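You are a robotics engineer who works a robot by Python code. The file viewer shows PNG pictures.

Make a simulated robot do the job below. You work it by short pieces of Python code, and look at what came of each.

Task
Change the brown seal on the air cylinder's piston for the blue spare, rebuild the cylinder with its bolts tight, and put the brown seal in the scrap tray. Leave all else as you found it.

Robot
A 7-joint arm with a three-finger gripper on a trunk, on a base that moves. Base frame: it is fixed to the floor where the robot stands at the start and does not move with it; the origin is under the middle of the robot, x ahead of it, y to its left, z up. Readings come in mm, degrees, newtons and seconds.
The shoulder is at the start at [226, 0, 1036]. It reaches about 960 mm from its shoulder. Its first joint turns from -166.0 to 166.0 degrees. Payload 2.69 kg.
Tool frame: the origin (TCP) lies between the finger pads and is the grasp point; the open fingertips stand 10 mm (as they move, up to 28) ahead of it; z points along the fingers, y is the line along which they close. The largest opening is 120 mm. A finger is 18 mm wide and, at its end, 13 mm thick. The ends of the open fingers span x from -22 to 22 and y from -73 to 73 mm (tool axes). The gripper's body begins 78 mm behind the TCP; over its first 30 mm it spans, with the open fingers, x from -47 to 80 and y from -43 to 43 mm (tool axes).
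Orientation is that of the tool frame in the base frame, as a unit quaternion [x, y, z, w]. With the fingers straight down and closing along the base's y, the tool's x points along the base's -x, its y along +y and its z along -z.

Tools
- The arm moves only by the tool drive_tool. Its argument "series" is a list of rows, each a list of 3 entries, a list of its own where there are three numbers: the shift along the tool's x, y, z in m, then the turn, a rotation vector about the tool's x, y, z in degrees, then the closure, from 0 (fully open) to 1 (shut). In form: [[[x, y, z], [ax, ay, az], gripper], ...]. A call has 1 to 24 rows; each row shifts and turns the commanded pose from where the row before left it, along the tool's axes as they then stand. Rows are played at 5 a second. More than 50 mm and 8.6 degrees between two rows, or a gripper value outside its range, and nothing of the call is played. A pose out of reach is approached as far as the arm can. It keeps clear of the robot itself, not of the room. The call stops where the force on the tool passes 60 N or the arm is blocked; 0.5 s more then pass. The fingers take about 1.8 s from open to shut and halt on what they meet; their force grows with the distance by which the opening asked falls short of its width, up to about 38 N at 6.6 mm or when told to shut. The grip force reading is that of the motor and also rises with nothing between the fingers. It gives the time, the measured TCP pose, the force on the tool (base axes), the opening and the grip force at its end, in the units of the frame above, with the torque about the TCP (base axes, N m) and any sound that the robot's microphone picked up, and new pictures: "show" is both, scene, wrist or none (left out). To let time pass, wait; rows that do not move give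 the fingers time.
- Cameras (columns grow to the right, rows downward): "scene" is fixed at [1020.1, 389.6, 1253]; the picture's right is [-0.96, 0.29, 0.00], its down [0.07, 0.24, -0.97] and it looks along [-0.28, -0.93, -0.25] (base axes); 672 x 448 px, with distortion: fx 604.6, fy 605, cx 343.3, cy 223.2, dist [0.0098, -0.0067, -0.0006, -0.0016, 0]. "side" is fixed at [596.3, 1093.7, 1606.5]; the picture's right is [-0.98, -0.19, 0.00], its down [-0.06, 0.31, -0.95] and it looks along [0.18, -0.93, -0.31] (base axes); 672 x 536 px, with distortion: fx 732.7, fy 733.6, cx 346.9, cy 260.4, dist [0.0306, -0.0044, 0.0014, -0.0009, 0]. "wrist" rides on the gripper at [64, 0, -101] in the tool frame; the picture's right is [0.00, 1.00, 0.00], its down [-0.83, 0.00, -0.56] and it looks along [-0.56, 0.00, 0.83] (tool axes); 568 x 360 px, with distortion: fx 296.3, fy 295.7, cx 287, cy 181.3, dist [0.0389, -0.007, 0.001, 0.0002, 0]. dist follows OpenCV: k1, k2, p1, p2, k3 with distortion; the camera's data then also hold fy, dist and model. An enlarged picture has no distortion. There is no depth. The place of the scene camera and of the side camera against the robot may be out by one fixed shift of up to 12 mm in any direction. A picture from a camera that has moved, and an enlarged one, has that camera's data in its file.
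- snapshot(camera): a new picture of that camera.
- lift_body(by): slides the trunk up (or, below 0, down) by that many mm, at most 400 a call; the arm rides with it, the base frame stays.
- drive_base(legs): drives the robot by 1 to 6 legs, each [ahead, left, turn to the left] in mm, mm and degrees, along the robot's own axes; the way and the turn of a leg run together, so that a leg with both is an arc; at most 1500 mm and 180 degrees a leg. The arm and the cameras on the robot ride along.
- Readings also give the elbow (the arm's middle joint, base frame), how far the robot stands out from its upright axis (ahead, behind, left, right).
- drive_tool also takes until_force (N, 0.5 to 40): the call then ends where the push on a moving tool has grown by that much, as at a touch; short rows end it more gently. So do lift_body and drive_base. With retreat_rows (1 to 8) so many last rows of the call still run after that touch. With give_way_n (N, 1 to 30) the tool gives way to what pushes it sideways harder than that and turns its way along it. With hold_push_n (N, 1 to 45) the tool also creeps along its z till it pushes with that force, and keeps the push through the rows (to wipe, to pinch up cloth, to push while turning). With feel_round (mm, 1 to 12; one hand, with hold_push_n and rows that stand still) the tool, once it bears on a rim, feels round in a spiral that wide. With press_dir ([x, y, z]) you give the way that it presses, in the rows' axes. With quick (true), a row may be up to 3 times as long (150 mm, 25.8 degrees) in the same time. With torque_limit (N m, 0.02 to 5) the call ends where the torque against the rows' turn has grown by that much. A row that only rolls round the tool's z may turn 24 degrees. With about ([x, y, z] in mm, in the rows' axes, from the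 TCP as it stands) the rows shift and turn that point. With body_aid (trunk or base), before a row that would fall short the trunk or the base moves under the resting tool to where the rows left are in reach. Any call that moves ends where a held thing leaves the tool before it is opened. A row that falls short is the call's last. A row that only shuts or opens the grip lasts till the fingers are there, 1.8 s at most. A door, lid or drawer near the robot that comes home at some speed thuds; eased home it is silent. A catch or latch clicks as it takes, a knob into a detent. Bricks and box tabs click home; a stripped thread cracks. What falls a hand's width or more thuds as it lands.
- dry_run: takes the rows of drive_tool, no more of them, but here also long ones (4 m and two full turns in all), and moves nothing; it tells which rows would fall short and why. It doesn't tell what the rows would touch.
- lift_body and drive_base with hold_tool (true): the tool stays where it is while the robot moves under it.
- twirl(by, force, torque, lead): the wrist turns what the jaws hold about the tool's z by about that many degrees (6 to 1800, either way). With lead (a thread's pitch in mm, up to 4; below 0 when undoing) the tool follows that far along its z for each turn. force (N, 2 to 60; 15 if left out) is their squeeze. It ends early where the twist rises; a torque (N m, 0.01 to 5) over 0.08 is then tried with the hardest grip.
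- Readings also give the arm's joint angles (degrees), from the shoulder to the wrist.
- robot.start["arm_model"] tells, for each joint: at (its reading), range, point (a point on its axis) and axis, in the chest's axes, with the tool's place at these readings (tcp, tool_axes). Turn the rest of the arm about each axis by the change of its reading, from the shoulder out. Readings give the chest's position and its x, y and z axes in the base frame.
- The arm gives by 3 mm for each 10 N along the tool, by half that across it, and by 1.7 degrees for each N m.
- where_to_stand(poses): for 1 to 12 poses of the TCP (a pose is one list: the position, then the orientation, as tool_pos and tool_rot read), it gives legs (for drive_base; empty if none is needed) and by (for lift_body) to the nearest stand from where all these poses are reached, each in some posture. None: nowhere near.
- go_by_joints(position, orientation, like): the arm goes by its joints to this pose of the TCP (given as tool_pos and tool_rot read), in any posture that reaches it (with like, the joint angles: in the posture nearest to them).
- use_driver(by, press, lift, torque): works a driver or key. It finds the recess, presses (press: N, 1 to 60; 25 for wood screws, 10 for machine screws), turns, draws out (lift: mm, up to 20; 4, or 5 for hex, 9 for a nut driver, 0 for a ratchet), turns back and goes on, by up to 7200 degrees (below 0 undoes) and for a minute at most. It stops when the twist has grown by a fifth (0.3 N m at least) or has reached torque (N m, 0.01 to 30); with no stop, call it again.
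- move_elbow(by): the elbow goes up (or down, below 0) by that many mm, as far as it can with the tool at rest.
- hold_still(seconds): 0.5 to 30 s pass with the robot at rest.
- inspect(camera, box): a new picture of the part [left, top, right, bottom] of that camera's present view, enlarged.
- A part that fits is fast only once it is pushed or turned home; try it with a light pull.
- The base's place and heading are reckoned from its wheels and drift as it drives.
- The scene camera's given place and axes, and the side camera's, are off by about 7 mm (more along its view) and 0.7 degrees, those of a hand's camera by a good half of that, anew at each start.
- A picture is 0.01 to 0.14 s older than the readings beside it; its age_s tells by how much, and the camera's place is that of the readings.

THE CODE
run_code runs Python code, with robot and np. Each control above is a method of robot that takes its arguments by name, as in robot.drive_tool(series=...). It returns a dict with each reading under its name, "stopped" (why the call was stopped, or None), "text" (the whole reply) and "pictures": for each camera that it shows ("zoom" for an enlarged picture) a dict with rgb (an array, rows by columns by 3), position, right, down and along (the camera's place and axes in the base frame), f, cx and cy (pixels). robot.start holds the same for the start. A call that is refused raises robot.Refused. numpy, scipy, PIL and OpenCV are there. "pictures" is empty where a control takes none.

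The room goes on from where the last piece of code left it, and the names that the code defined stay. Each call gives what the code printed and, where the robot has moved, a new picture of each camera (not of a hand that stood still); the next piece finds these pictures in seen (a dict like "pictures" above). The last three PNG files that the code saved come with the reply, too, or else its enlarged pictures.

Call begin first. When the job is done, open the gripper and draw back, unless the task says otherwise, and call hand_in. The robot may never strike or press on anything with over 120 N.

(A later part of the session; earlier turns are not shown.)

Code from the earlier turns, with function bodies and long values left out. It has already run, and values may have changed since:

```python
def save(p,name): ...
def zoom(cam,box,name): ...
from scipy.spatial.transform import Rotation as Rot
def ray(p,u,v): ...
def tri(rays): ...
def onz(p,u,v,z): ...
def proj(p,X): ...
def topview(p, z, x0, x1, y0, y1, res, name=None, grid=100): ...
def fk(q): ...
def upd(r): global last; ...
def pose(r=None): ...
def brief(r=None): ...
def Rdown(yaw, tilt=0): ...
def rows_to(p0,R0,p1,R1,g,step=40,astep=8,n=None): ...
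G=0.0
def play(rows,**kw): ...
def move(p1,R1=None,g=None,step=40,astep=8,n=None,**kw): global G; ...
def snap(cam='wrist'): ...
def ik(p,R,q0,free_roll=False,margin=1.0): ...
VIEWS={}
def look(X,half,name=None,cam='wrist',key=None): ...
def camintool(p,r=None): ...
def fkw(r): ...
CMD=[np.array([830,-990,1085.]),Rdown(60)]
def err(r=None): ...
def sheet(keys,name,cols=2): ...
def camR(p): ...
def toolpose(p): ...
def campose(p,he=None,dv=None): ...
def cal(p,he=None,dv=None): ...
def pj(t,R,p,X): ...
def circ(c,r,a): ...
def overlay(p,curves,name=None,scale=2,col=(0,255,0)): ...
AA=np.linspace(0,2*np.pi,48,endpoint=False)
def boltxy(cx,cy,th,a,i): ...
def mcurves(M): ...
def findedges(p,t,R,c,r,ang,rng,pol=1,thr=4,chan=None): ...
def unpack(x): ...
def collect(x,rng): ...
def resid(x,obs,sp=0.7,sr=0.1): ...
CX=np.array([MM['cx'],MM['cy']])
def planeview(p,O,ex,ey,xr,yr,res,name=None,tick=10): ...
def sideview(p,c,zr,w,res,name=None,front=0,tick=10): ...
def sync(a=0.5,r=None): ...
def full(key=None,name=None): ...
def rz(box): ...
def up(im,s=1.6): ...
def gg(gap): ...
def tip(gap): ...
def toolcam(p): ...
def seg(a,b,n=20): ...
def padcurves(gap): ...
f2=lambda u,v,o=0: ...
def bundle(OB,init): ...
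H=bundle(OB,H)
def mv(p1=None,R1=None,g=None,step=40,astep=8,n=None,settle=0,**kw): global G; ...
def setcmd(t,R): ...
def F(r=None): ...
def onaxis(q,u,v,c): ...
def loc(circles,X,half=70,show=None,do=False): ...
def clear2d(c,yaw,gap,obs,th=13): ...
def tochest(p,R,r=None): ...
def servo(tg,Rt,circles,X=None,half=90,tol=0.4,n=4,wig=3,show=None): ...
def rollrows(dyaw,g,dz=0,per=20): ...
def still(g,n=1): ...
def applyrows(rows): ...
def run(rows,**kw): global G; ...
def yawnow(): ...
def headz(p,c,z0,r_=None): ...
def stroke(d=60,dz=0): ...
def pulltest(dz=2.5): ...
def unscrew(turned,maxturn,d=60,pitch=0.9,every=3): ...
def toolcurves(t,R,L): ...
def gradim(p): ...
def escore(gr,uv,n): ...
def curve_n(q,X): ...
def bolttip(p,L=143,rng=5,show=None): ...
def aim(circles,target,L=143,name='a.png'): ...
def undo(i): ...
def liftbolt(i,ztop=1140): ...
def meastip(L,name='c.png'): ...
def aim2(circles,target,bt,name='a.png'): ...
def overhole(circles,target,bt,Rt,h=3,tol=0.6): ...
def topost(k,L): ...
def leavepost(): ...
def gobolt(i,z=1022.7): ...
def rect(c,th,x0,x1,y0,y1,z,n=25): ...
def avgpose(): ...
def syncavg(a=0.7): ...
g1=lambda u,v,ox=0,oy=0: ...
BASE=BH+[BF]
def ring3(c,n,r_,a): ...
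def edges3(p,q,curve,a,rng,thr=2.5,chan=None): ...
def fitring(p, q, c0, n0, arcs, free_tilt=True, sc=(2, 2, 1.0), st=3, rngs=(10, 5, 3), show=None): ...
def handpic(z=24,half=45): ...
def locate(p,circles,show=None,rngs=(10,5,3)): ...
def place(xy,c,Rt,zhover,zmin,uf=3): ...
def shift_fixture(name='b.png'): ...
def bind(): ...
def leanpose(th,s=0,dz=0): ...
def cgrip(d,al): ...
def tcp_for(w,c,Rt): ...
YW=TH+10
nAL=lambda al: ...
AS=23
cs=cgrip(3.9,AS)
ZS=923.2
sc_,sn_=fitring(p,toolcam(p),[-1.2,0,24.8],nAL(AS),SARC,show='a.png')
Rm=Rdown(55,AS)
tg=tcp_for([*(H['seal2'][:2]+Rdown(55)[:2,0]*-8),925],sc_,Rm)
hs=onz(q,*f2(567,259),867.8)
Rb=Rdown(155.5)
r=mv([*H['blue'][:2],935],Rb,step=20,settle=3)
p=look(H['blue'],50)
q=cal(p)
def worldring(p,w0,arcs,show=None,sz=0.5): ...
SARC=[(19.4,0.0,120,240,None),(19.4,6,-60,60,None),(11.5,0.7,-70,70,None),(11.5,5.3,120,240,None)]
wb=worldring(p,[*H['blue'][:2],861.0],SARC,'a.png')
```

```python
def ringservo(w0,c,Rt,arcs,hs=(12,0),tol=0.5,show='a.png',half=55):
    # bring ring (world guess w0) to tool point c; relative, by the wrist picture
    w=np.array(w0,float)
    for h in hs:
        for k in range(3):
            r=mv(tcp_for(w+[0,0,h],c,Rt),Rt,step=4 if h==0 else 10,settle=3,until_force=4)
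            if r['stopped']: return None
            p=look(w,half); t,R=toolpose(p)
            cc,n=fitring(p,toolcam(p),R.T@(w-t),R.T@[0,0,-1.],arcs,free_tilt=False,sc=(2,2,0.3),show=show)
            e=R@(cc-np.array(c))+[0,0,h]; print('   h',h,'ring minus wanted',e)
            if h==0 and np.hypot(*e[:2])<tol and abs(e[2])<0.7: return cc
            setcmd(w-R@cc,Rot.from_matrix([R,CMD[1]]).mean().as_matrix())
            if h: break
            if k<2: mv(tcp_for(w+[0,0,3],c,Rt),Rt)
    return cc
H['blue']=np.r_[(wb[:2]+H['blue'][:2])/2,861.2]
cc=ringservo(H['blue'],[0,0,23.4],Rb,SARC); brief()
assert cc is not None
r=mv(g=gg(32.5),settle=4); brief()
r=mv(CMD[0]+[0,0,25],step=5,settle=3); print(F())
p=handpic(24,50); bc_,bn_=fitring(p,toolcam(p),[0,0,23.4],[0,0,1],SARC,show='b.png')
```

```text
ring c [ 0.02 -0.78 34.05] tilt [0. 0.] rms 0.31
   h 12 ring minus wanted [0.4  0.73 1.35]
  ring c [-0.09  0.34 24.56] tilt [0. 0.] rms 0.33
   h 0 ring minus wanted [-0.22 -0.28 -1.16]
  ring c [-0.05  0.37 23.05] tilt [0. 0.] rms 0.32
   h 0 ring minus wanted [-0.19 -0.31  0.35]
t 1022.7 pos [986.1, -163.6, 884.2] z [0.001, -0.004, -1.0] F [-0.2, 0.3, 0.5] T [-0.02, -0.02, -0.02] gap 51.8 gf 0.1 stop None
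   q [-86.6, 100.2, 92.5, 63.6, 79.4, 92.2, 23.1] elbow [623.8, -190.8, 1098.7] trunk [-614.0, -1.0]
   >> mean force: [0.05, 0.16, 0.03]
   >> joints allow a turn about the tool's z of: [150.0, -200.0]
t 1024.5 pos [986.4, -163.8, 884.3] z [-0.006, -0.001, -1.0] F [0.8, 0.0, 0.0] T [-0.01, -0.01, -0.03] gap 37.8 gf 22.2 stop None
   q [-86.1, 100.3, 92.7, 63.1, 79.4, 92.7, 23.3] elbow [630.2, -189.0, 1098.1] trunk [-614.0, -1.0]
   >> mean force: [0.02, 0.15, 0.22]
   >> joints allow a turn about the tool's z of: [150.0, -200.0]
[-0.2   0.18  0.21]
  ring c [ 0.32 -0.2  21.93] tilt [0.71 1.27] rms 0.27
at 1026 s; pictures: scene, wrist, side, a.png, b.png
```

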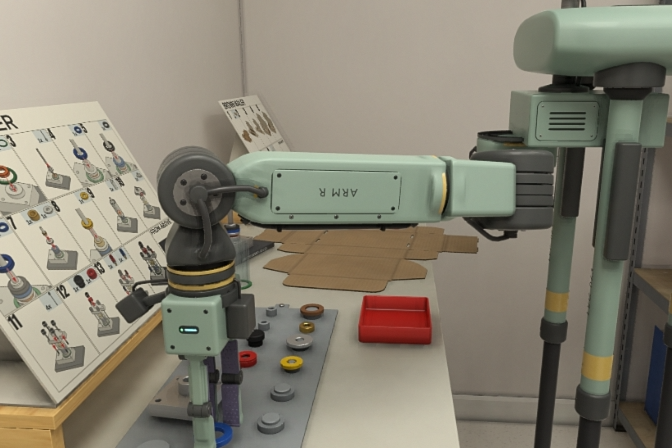

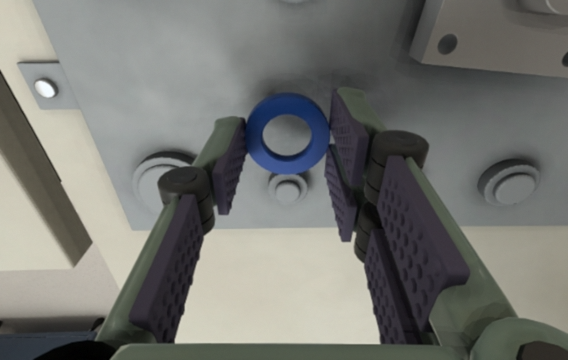

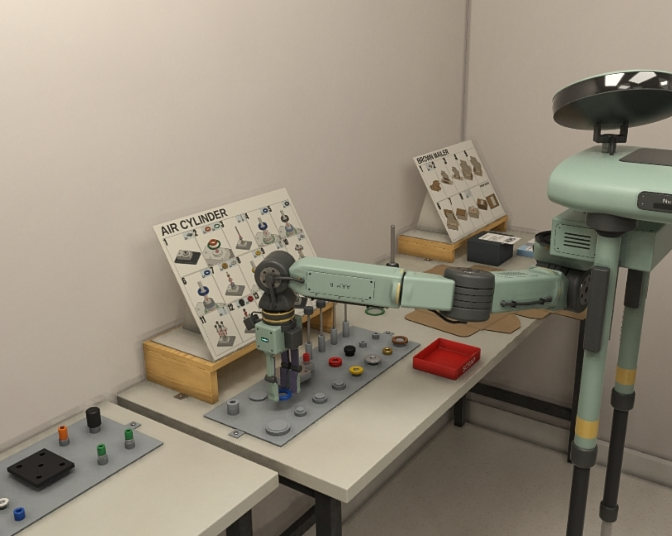

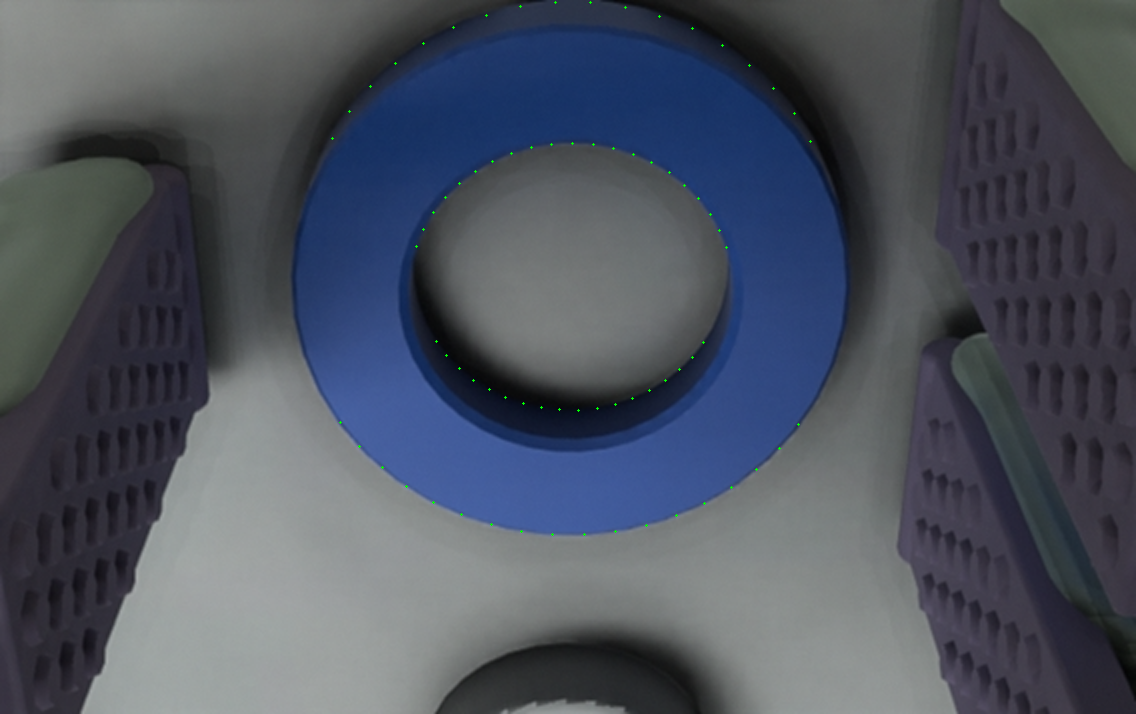

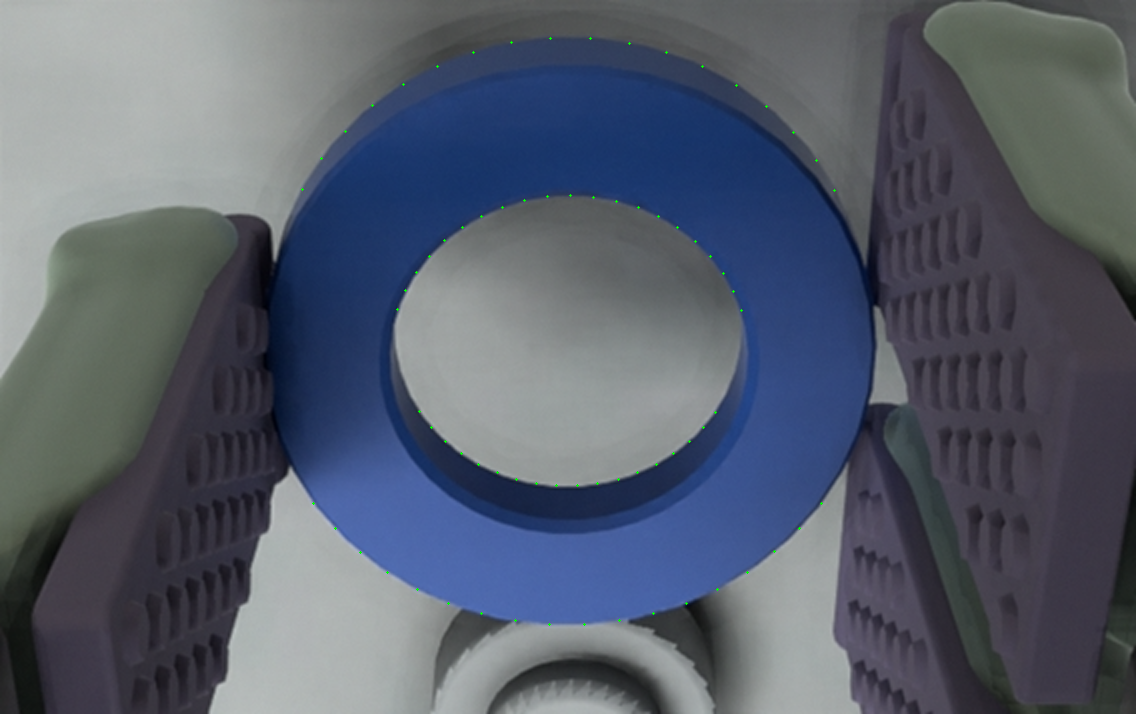

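```python
r=mv(CMD[0]+[0,0,35],step=12)
r=mv([*(H['seal1'][:2]+Rb[:2,0]*-25),940],Rb,step=20,settle=3); syncavg(0.8); brief()
p=look(H['seal1'],45); q=cal(p); VIEWS['s1h']=p
overlay(q,[circ([*H['seal1'][:2],867.5],10.5,AA)],'b.png');
```

```text
avg-cmd [ 1.04 -1.16  0.11] [0.09 0.12 0.08]
t 1028.8 pos [898.5, -197.4, 940.0] z [-0.003, 0.003, -1.0] F [-0.4, 0.1, 0.5] T [0.01, -0.03, -0.01] gap 37.8 gf 22.3 stop None
   q [-101.4, 106.1, 86.1, 87.6, 74.0, 94.5, 12.9] elbow [540.1, -156.9, 1138.9] trunk [-614.0, -1.0]
   >> mean force: [-0.7, -0.54, 0.06]
   >> joints allow a turn about the tool's z of: [160.0, -80.0]
at 1029 s; pictures: scene, wrist, side, b.png
```

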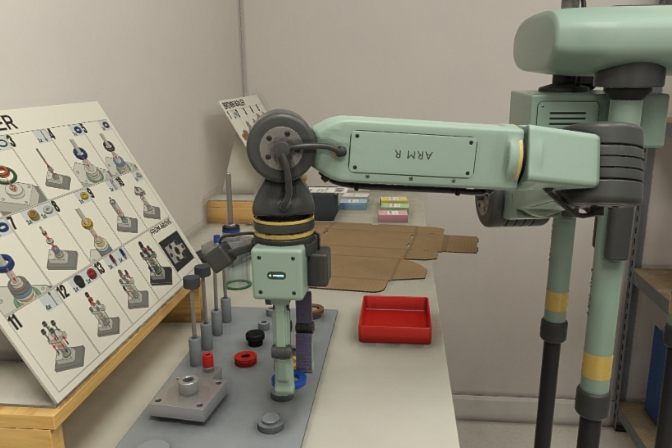

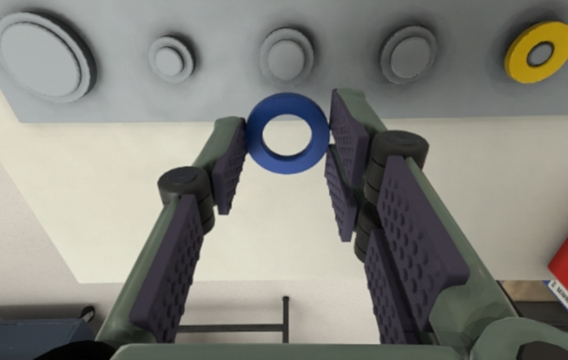

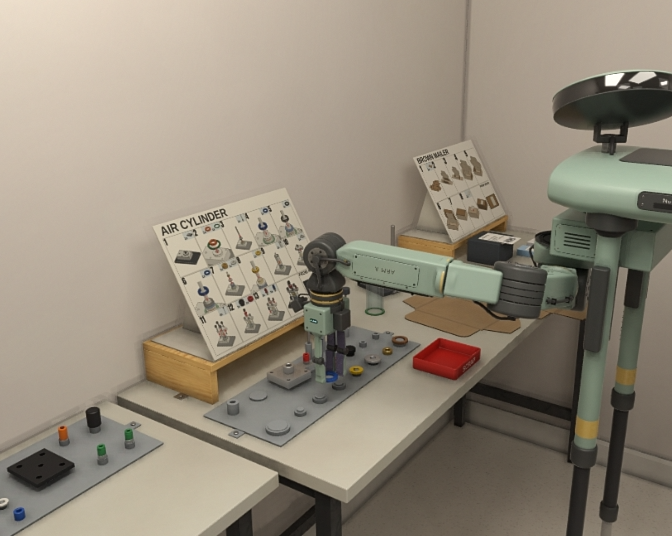

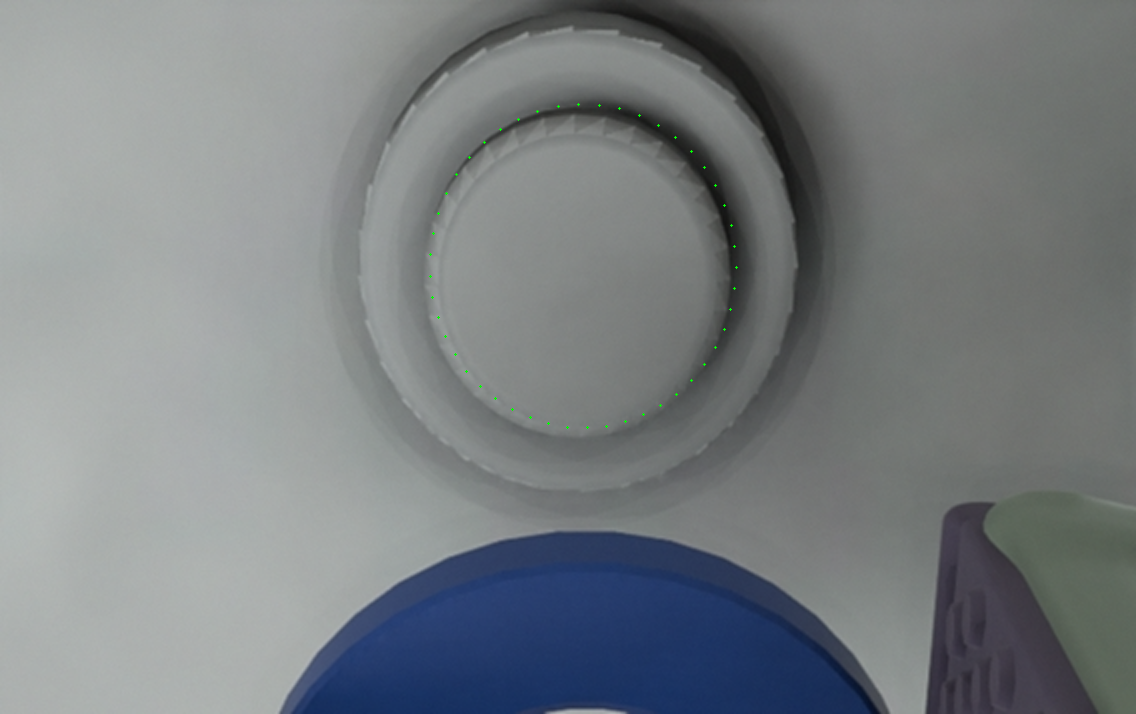

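```python
hs=onz(q,*f2(578,279),867.8); print(hs-H['seal1'])
H['seal1']=H['seal1']+0.8*(hs-H['seal1'])*[1,1,0]
r,w=place(H['seal1'],[0.1,-0.2,22.7],Rb,901,886)
assert w[2]<872
r=mv(g=gg(52),settle=2)
r=mv(CMD[0]+[0,0,70],step=15)
r=mv([900,-230,985],Rdown(100,5))
Rm=Rdown(55,AS); wb=np.r_[H['seal1'][:2],870.3]
r=mv(tcp_for(wb+[0,0,70],cs,Rm),Rm)
r=mv(tcp_for(wb+[0,0,35],cs,Rm),Rm,step=12,settle=3); syncavg(0.8); brief()
p=look(wb,55); wb2=worldring(p,wb,SARC,'a.png'); print(wb2-wb)
```

```text
[-0.27  0.46  2.1 ]
  avg-cmd [1.14 0.88 0.23] [0.13 0.14 0.16]
  STOP: stopped in row 8: the force on the tool changed by as much as was asked; the commanded pose now lies on the row's line, as far along as the tool got
  stop; ring top centre [ 919.09 -205.96  869.63] F [ 0.5  0.4 -0.6]
  avg-cmd [-0.13  1.36  1.55] [-0.33 -0.04  0.01]
t 1040.7 pos [914.4, -214.5, 928.7] z [0.224, 0.316, -0.922] F [0.5, -0.1, -0.8] T [-0.01, 0.03, 0.0] gap 52.6 gf 0.0 stop None
   q [-104.0, 104.8, 84.7, 106.5, 96.7, 87.6, 97.2] elbow [526.1, -149.9, 1133.1] trunk [-614.0, -1.0]
   >> mean force: [0.07, -0.07, -0.35]
   >> joints allow a turn about the tool's z of: [70.0, -270.0]
  ring c [14.15 -0.12 58.33] tilt [0. 0.] rms 0.38
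[-0.24  0.58 -0.63]
at 1041 s; pictures: scene, wrist, side, a.png
```

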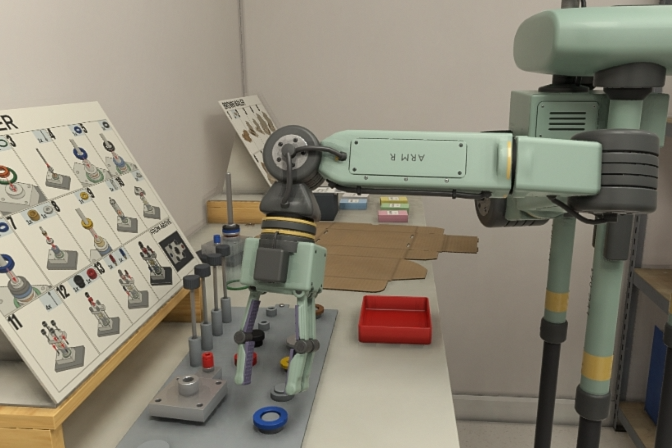

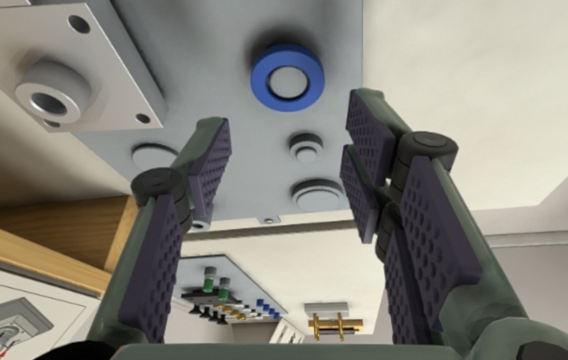

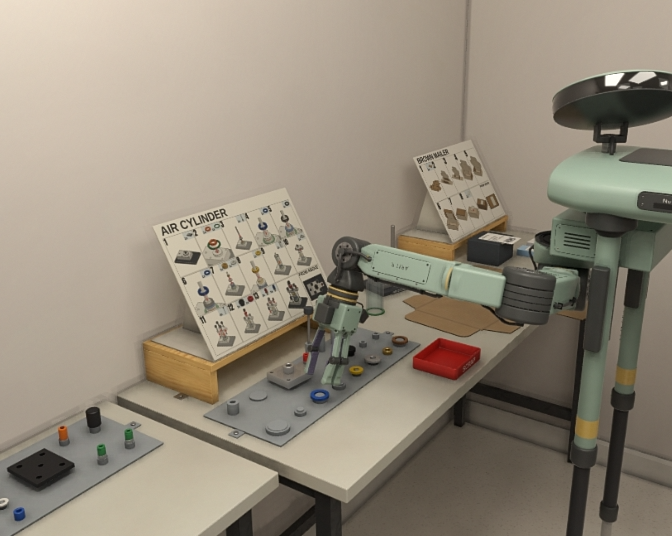

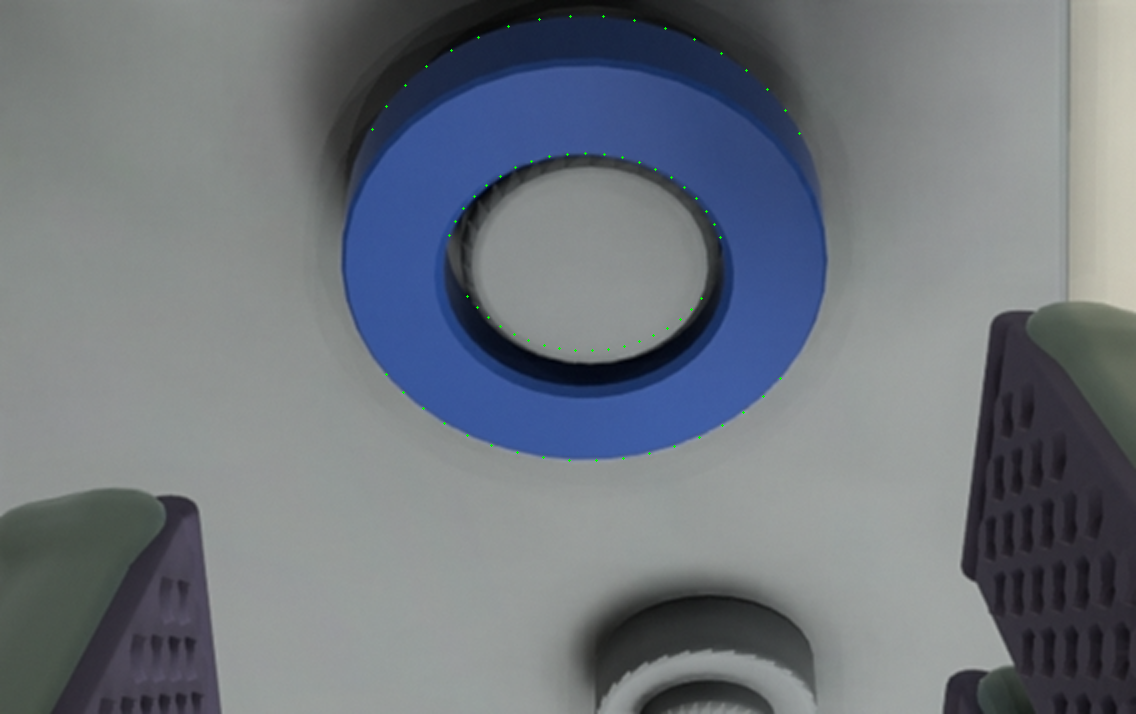

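```python
SARC=[(19.5,0.0,120,240,None),(19.5,6,-60,60,None),(11.5,0.7,-70,70,None),(11.5,5.3,120,240,None)]
wb=np.r_[wb2[:2],870.0]
cc=ringservo(wb,[-0.9,0,24.4],Rm,SARC[:3]); brief()
assert cc is not None
r=mv(g=gg(32.5),settle=4); brief()
r=mv(CMD[0]+[0,0,12],step=3,settle=2); print(F())
r=mv(CMD[0]+[0,0,110],step=20)
r=mv([830,-480,1050],Rdown(20,AS)); r=mv([800,-780,1080],Rdown(-20,AS),settle=2)
p=handpic(25,50); bc_,bn_=fitring(p,toolcam(p),cc,nAL(AS),SARC,show='b.png')
```

```text
ring c [ 4.04 -0.66 35.59] tilt [-0.  0.] rms 0.5
   h 12 ring minus wanted [ 0.47 -0.52 -0.23]
  ring c [-0.39  0.11 23.55] tilt [-0. -0.] rms 0.32
   h 0 ring minus wanted [-0.55 -0.59  0.59]
  ring c [-1.5   0.4  25.95] tilt [-0.  0.] rms 0.47
   h 0 ring minus wanted [ 0.34  1.18 -1.19]
  ring c [-1.39 -0.1  23.3 ] tilt [-0.  0.] rms 0.5
   h 0 ring minus wanted [ 0.1  -0.04  1.2 ]
t 1047.0 pos [913.9, -213.8, 890.8] z [0.219, 0.323, -0.921] F [0.0, 0.4, 0.0] T [0.01, 0.01, -0.02] gap 52.6 gf 0.1 stop None
   q [-103.6, 102.7, 88.7, 108.1, 100.4, 85.4, 95.1] elbow [529.9, -148.2, 1117.5] trunk [-614.0, -1.0]
   >> mean force: [-0.43, -0.3, 0.16]
   >> joints allow a turn about the tool's z of: [70.0, -280.0]
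t 1048.8 pos [913.9, -213.8, 890.8] z [0.219, 0.323, -0.921] F [0.4, -0.1, 0.4] T [-0.03, 0.0, -0.03] gap 38.7 gf 22.3 stop None
   q [-103.6, 102.7, 88.7, 108.1, 100.4, 85.4, 95.1] elbow [529.9, -148.2, 1117.5] trunk [-614.0, -1.0]
   >> mean force: [-0.01, -0.23, -0.22]
   >> joints allow a turn about the tool's z of: [70.0, -280.0]
[-0.01  0.14 -0.01]
  ring c [-2.16  0.06 24.01] tilt [-1.41  0.07] rms 0.26
at 1056 s; pictures: scene, wrist, side, a.png, b.png
```

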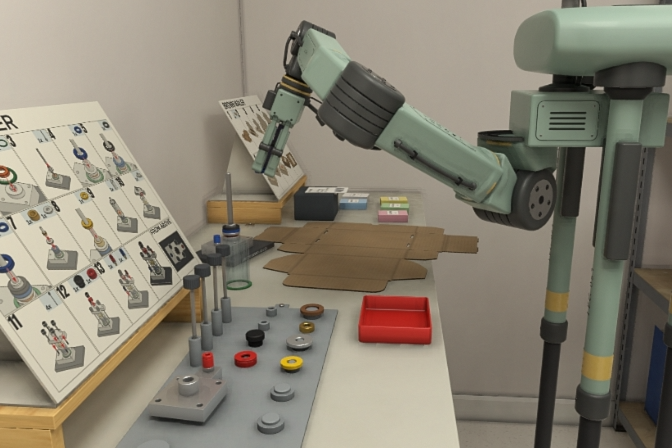

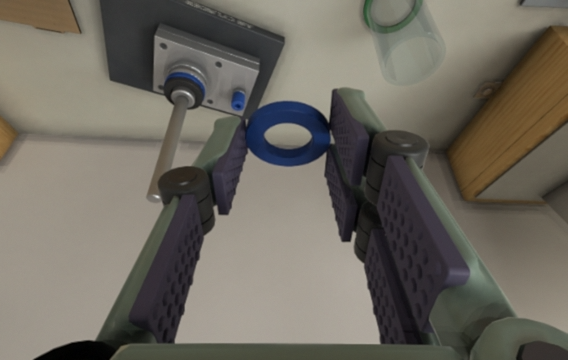

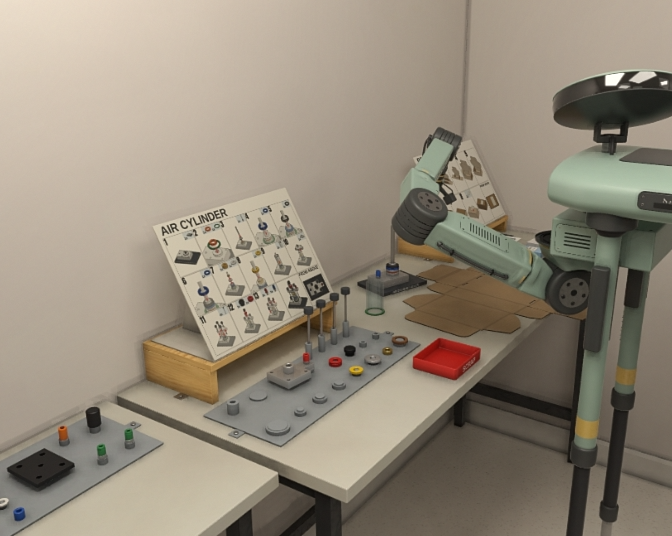

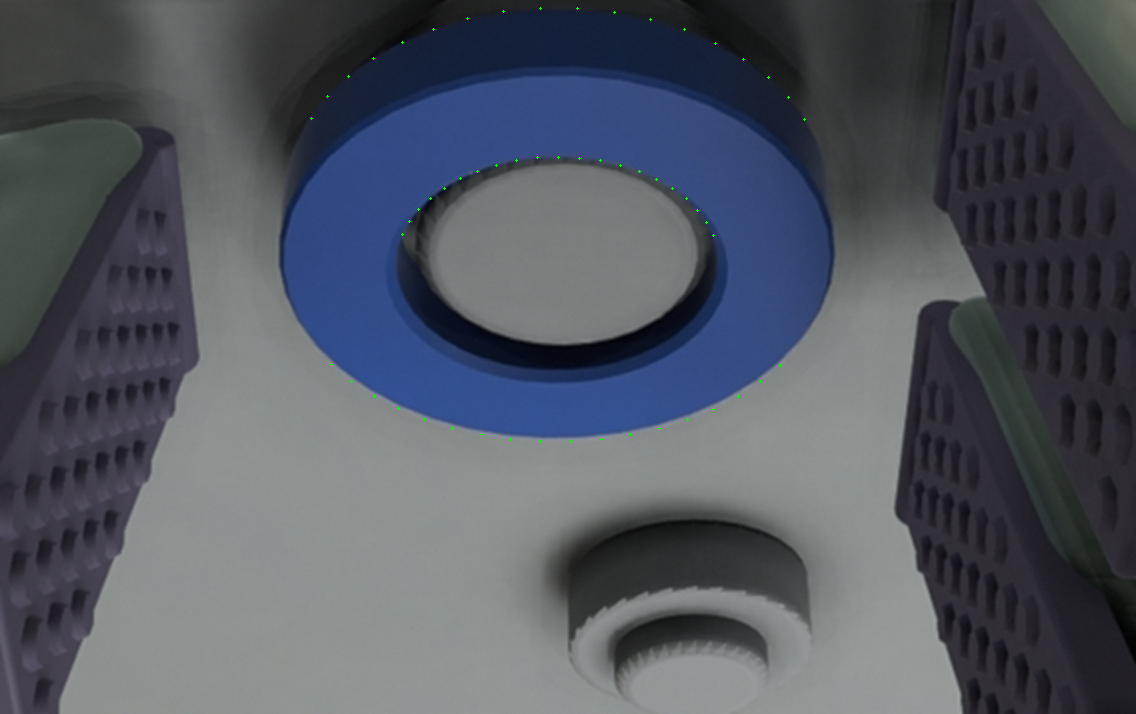

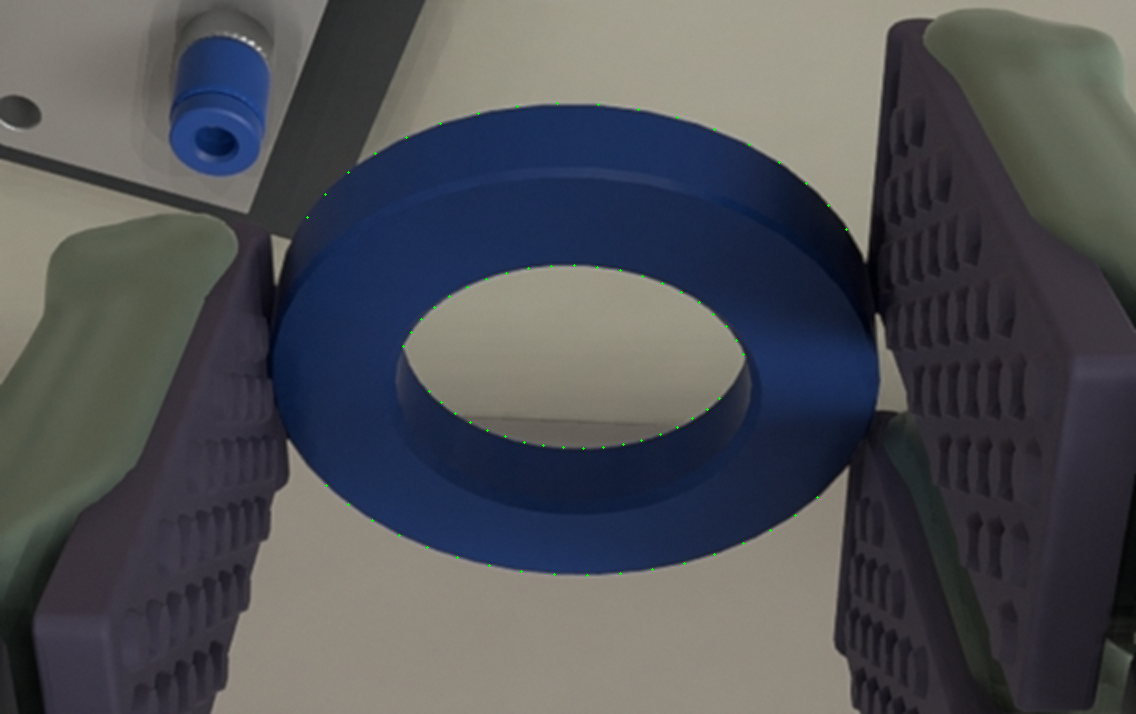

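```python
import inspect as _i
Rs=Rdown(YW,23); cb=np.array([-1.9,0.05,23.8])
tg=tcp_for([*CX[:2],ZS],cb,Rs); print(tg)
mv([tg[0],tg[1],1085],Rs,step=25,settle=3); brief()
p,t,R=loc(BASE,[*CX[:2],920],90,show='a.png')
save(snap('wrist'),'b.png'); zoom('side',[365,205,420,300],'c.png')
```

```text
[ 858.64 -908.95  944.37]
t 1058.0 pos [860.8, -909.0, 1085.1] z [0.336, -0.201, -0.92] F [0.5, 0.0, 0.2] T [0.01, 0.01, -0.02] gap 38.7 gf 22.2 stop None
   q [-24.9, 114.3, 75.3, 85.6, 86.0, 93.1, 123.3] elbow [759.7, -516.8, 1193.0] trunk [-614.0, -1.0]
   >> mean force: [0.6, -0.4, -0.32]
   >> joints allow a turn about the tool's z of: [40.0, -290.0]
  true [ 859.85 -908.84 1084.65] true-cmd [ 1.21  0.11 -0.35] [ 0.2  -0.11  0.08] rms 0.37
at 1058 s; pictures: scene, wrist, side, a.png, b.png, c.png
```

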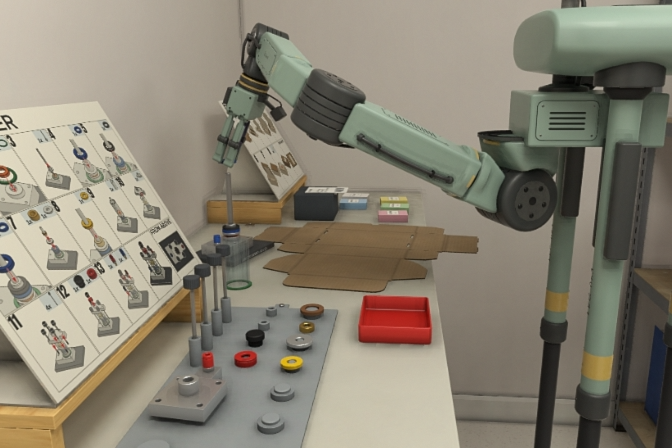

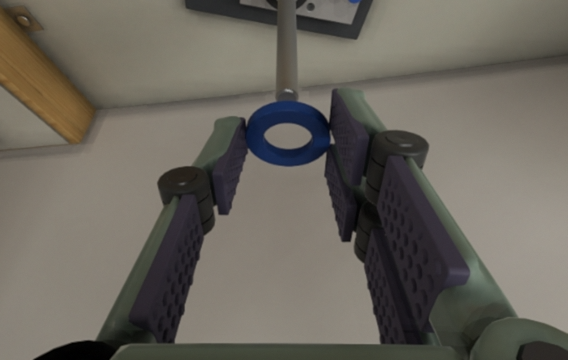

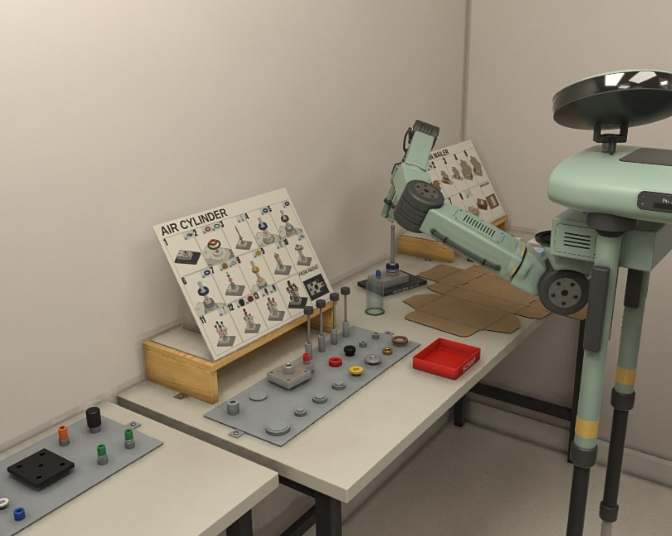

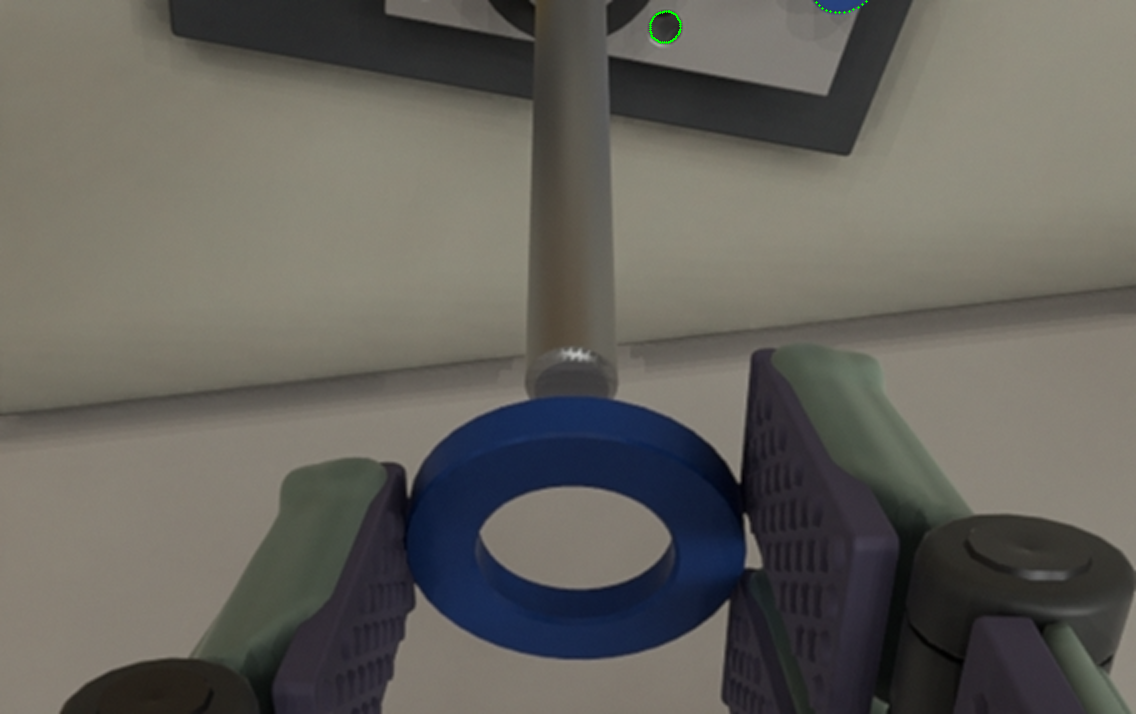

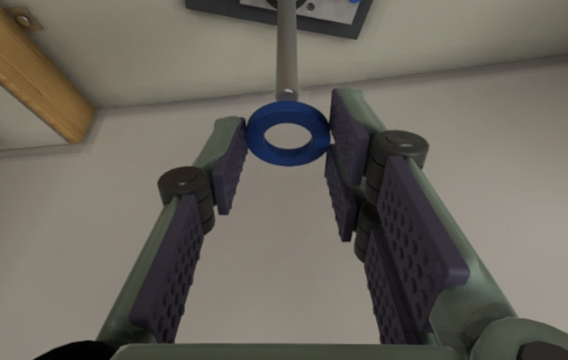

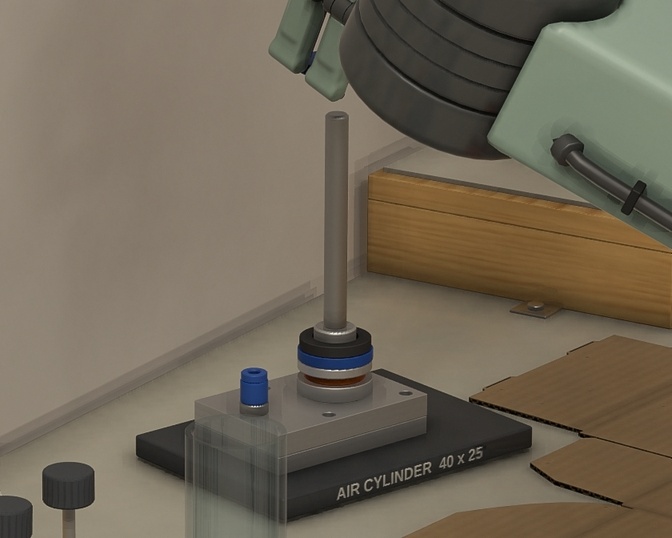

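```python
overlay(cal(p),[circ(np.array([*CX[:2],1037]),6,AA),circ(np.array([*CX[:2],917.2]),18.75,AA)],'a.png',scale=1)
setcmd(CMD[0]+[1.4,0,0],CMD[1])
r=mv([tg[0],tg[1],1066],Rs,step=4,until_force=3,settle=2); brief()
p=look([*CX[:2],1037],60); overlay(cal(p),[circ(np.array([*CX[:2],1037]),6,AA)],'b.png',scale=1)
```

```text
t 1059.5 pos [859.6, -908.5, 1065.7] z [0.337, -0.2, -0.92] F [-0.5, 0.0, 0.6] T [-0.01, -0.04, 0.0] gap 38.7 gf 22.7 stop None
   q [-25.5, 113.0, 76.3, 87.8, 87.0, 91.8, 122.1] elbow [757.5, -512.5, 1182.3] trunk [-614.0, -1.0]
   >> mean force: [0.16, -0.34, -0.15]
   >> joints allow a turn about the tool's z of: [50.0, -290.0]
at 1060 s; pictures: scene, wrist, side, a.png, b.png
```

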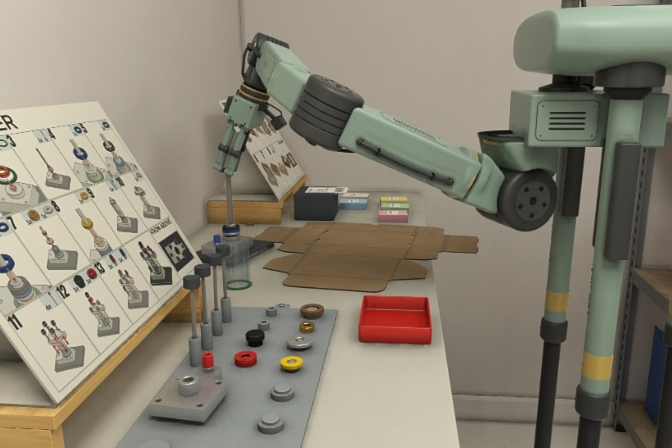

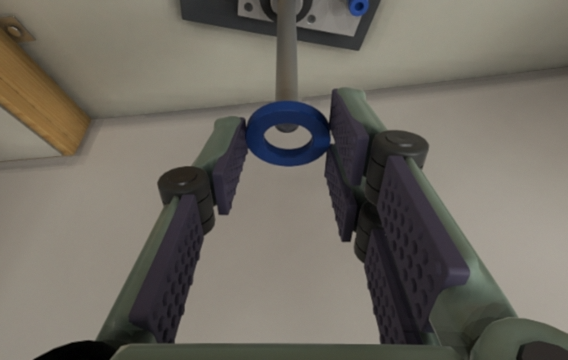

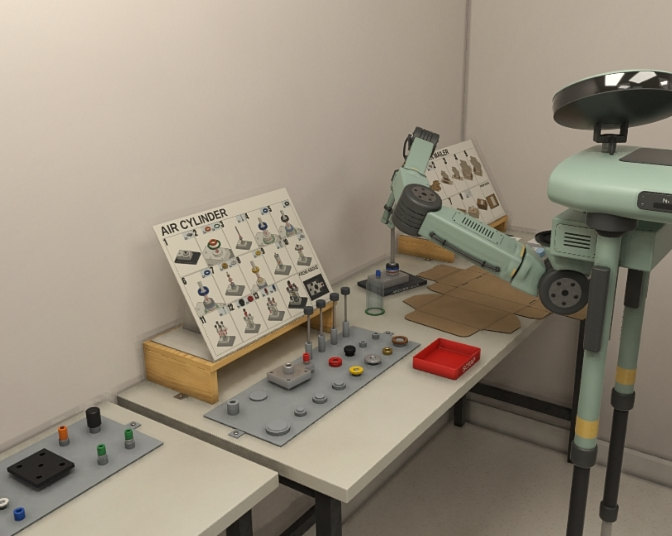

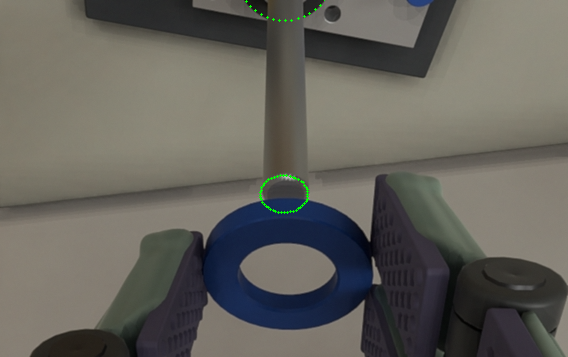

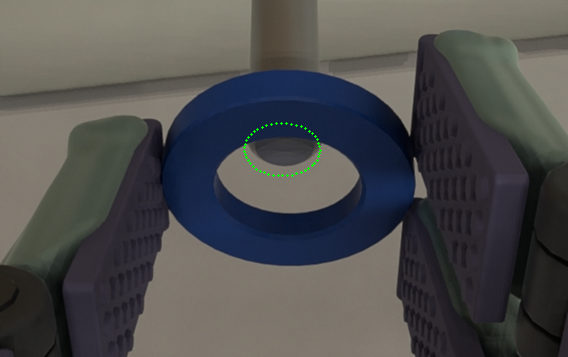

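```python
r=mv([tg[0],tg[1],1040],Rs,step=4,until_force=3); 
if not r['stopped']:
    r=mv([tg[0],tg[1],962],Rs,step=5,until_force=3,settle=3)
brief()
p,t,R=loc(BASE,[*CX[:2],905],90,show='a.png')
p2=look([*CX[:2],930],50,'b.png'); zoom('side',[370,235,415,290],'c.png')
```

```text
t 1065.3 pos [858.0, -909.0, 962.7] z [0.336, -0.201, -0.92] F [-0.2, 0.8, 0.0] T [-0.02, 0.03, 0.02] gap 38.7 gf 22.8 stop None
   q [-27.5, 105.6, 82.8, 96.7, 94.4, 85.1, 116.3] elbow [778.0, -501.7, 1137.4] trunk [-614.0, -1.0]
   >> mean force: [-0.13, 0.07, -0.29]
   >> joints allow a turn about the tool's z of: [50.0, -300.0]
  true [ 858.73 -908.58  962.89] true-cmd [0.09 0.37 0.89] [ 0.22 -0.19  0.15] rms 0.47
at 1065 s; pictures: scene, wrist, side, a.png, b.png, c.png
```

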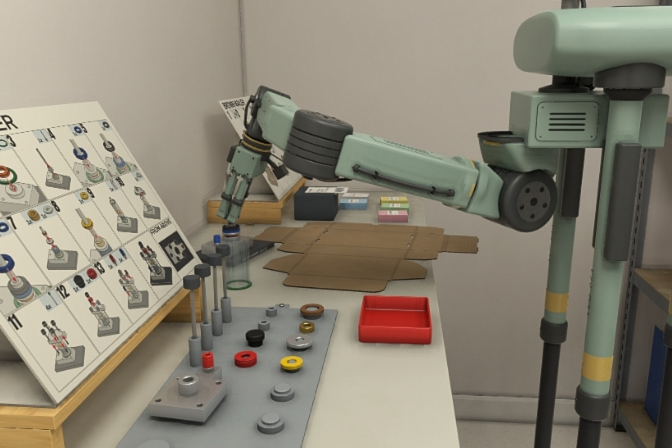

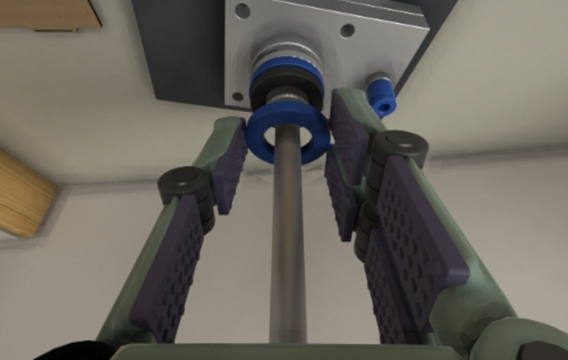

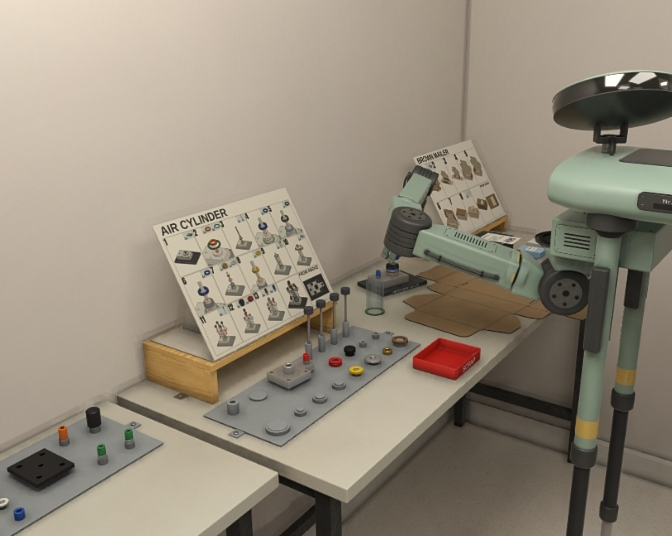

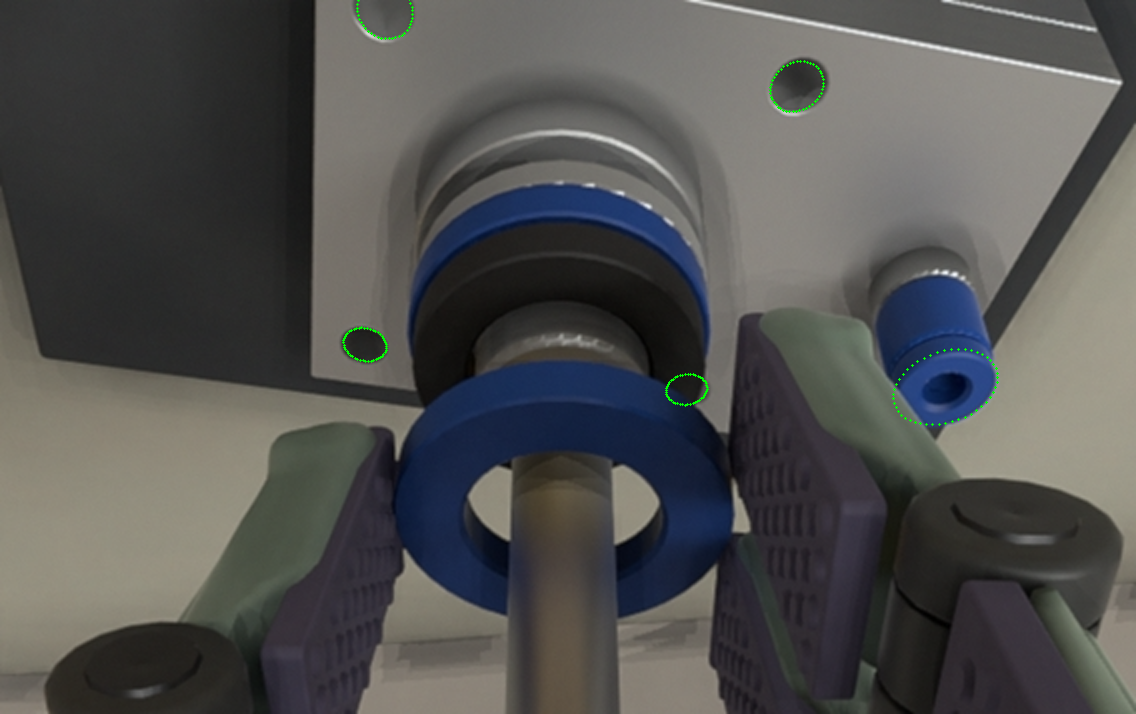

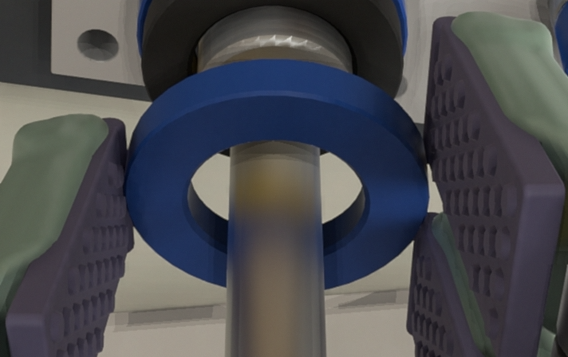

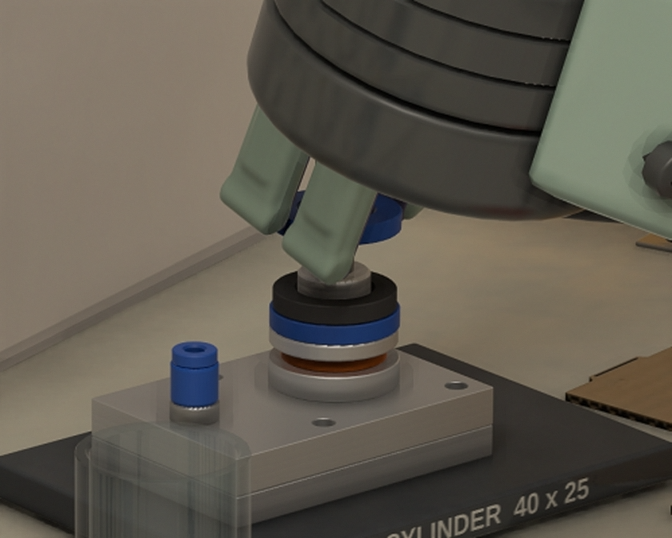

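```python
setcmd(t*0.6+CMD[0]*0.4,CMD[1])
r=mv([tg[0],tg[1],953],Rs,step=2.5,until_force=3,settle=3)
p,t,R=loc(BASE[1:3]+BASE[3:4],[*CX[:2],905],90)
print('ring top',t+R@cb)
r=mv([tg[0],tg[1],942],Rs,step=1.2,until_force=3); brief()
p,t,R=loc(BASE[1:3],[*CX[:2],905],90,show='a.png'); print('ring top',t+R@cb)
p2=look([*CX[:2],920],50,'b.png'); zoom('side',[378,248,408,278],'c.png')
```

```text
true [ 858.19 -908.7   953.08] true-cmd [-0.45  0.25  0.08] [ 0.19 -0.16  0.08] rms 0.44
ring top [ 867.7  -914.35  931.92]
  STOP: stopped in row 10: the force on the tool changed by as much as was asked; the commanded pose now lies on the row's line, as far along as the tool got
t 1069.8 pos [858.4, -909.4, 943.2] z [0.339, -0.199, -0.92] F [-0.1, 0.3, 1.2] T [-0.01, 0.02, -0.04] gap 38.7 gf 22.7 stop stopped in row 10: the force on the tool changed by as much as was asked; the commanded pose now lies on the row's line, as far along as the tool got
   q [-27.7, 104.4, 84.3, 97.9, 95.8, 83.7, 115.3] elbow [780.9, -504.0, 1129.5] trunk [-613.0, 0.0]
   >> joints allow a turn about the tool's z of: [50.0, -300.0]
   >> stopped in row 10: the force on the tool changed by as much as was asked; the commanded pose now lies on the row's line, as far along as the tool got
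  true [ 858.91 -909.18  943.35] true-cmd [ 0.27 -0.24  0.15] [ 0.2  -0.26  0.17] rms 0.45
ring top [ 868.47 -914.82  922.2 ]
at 1070 s; pictures: scene, wrist, side, a.png, b.png, c.png
```

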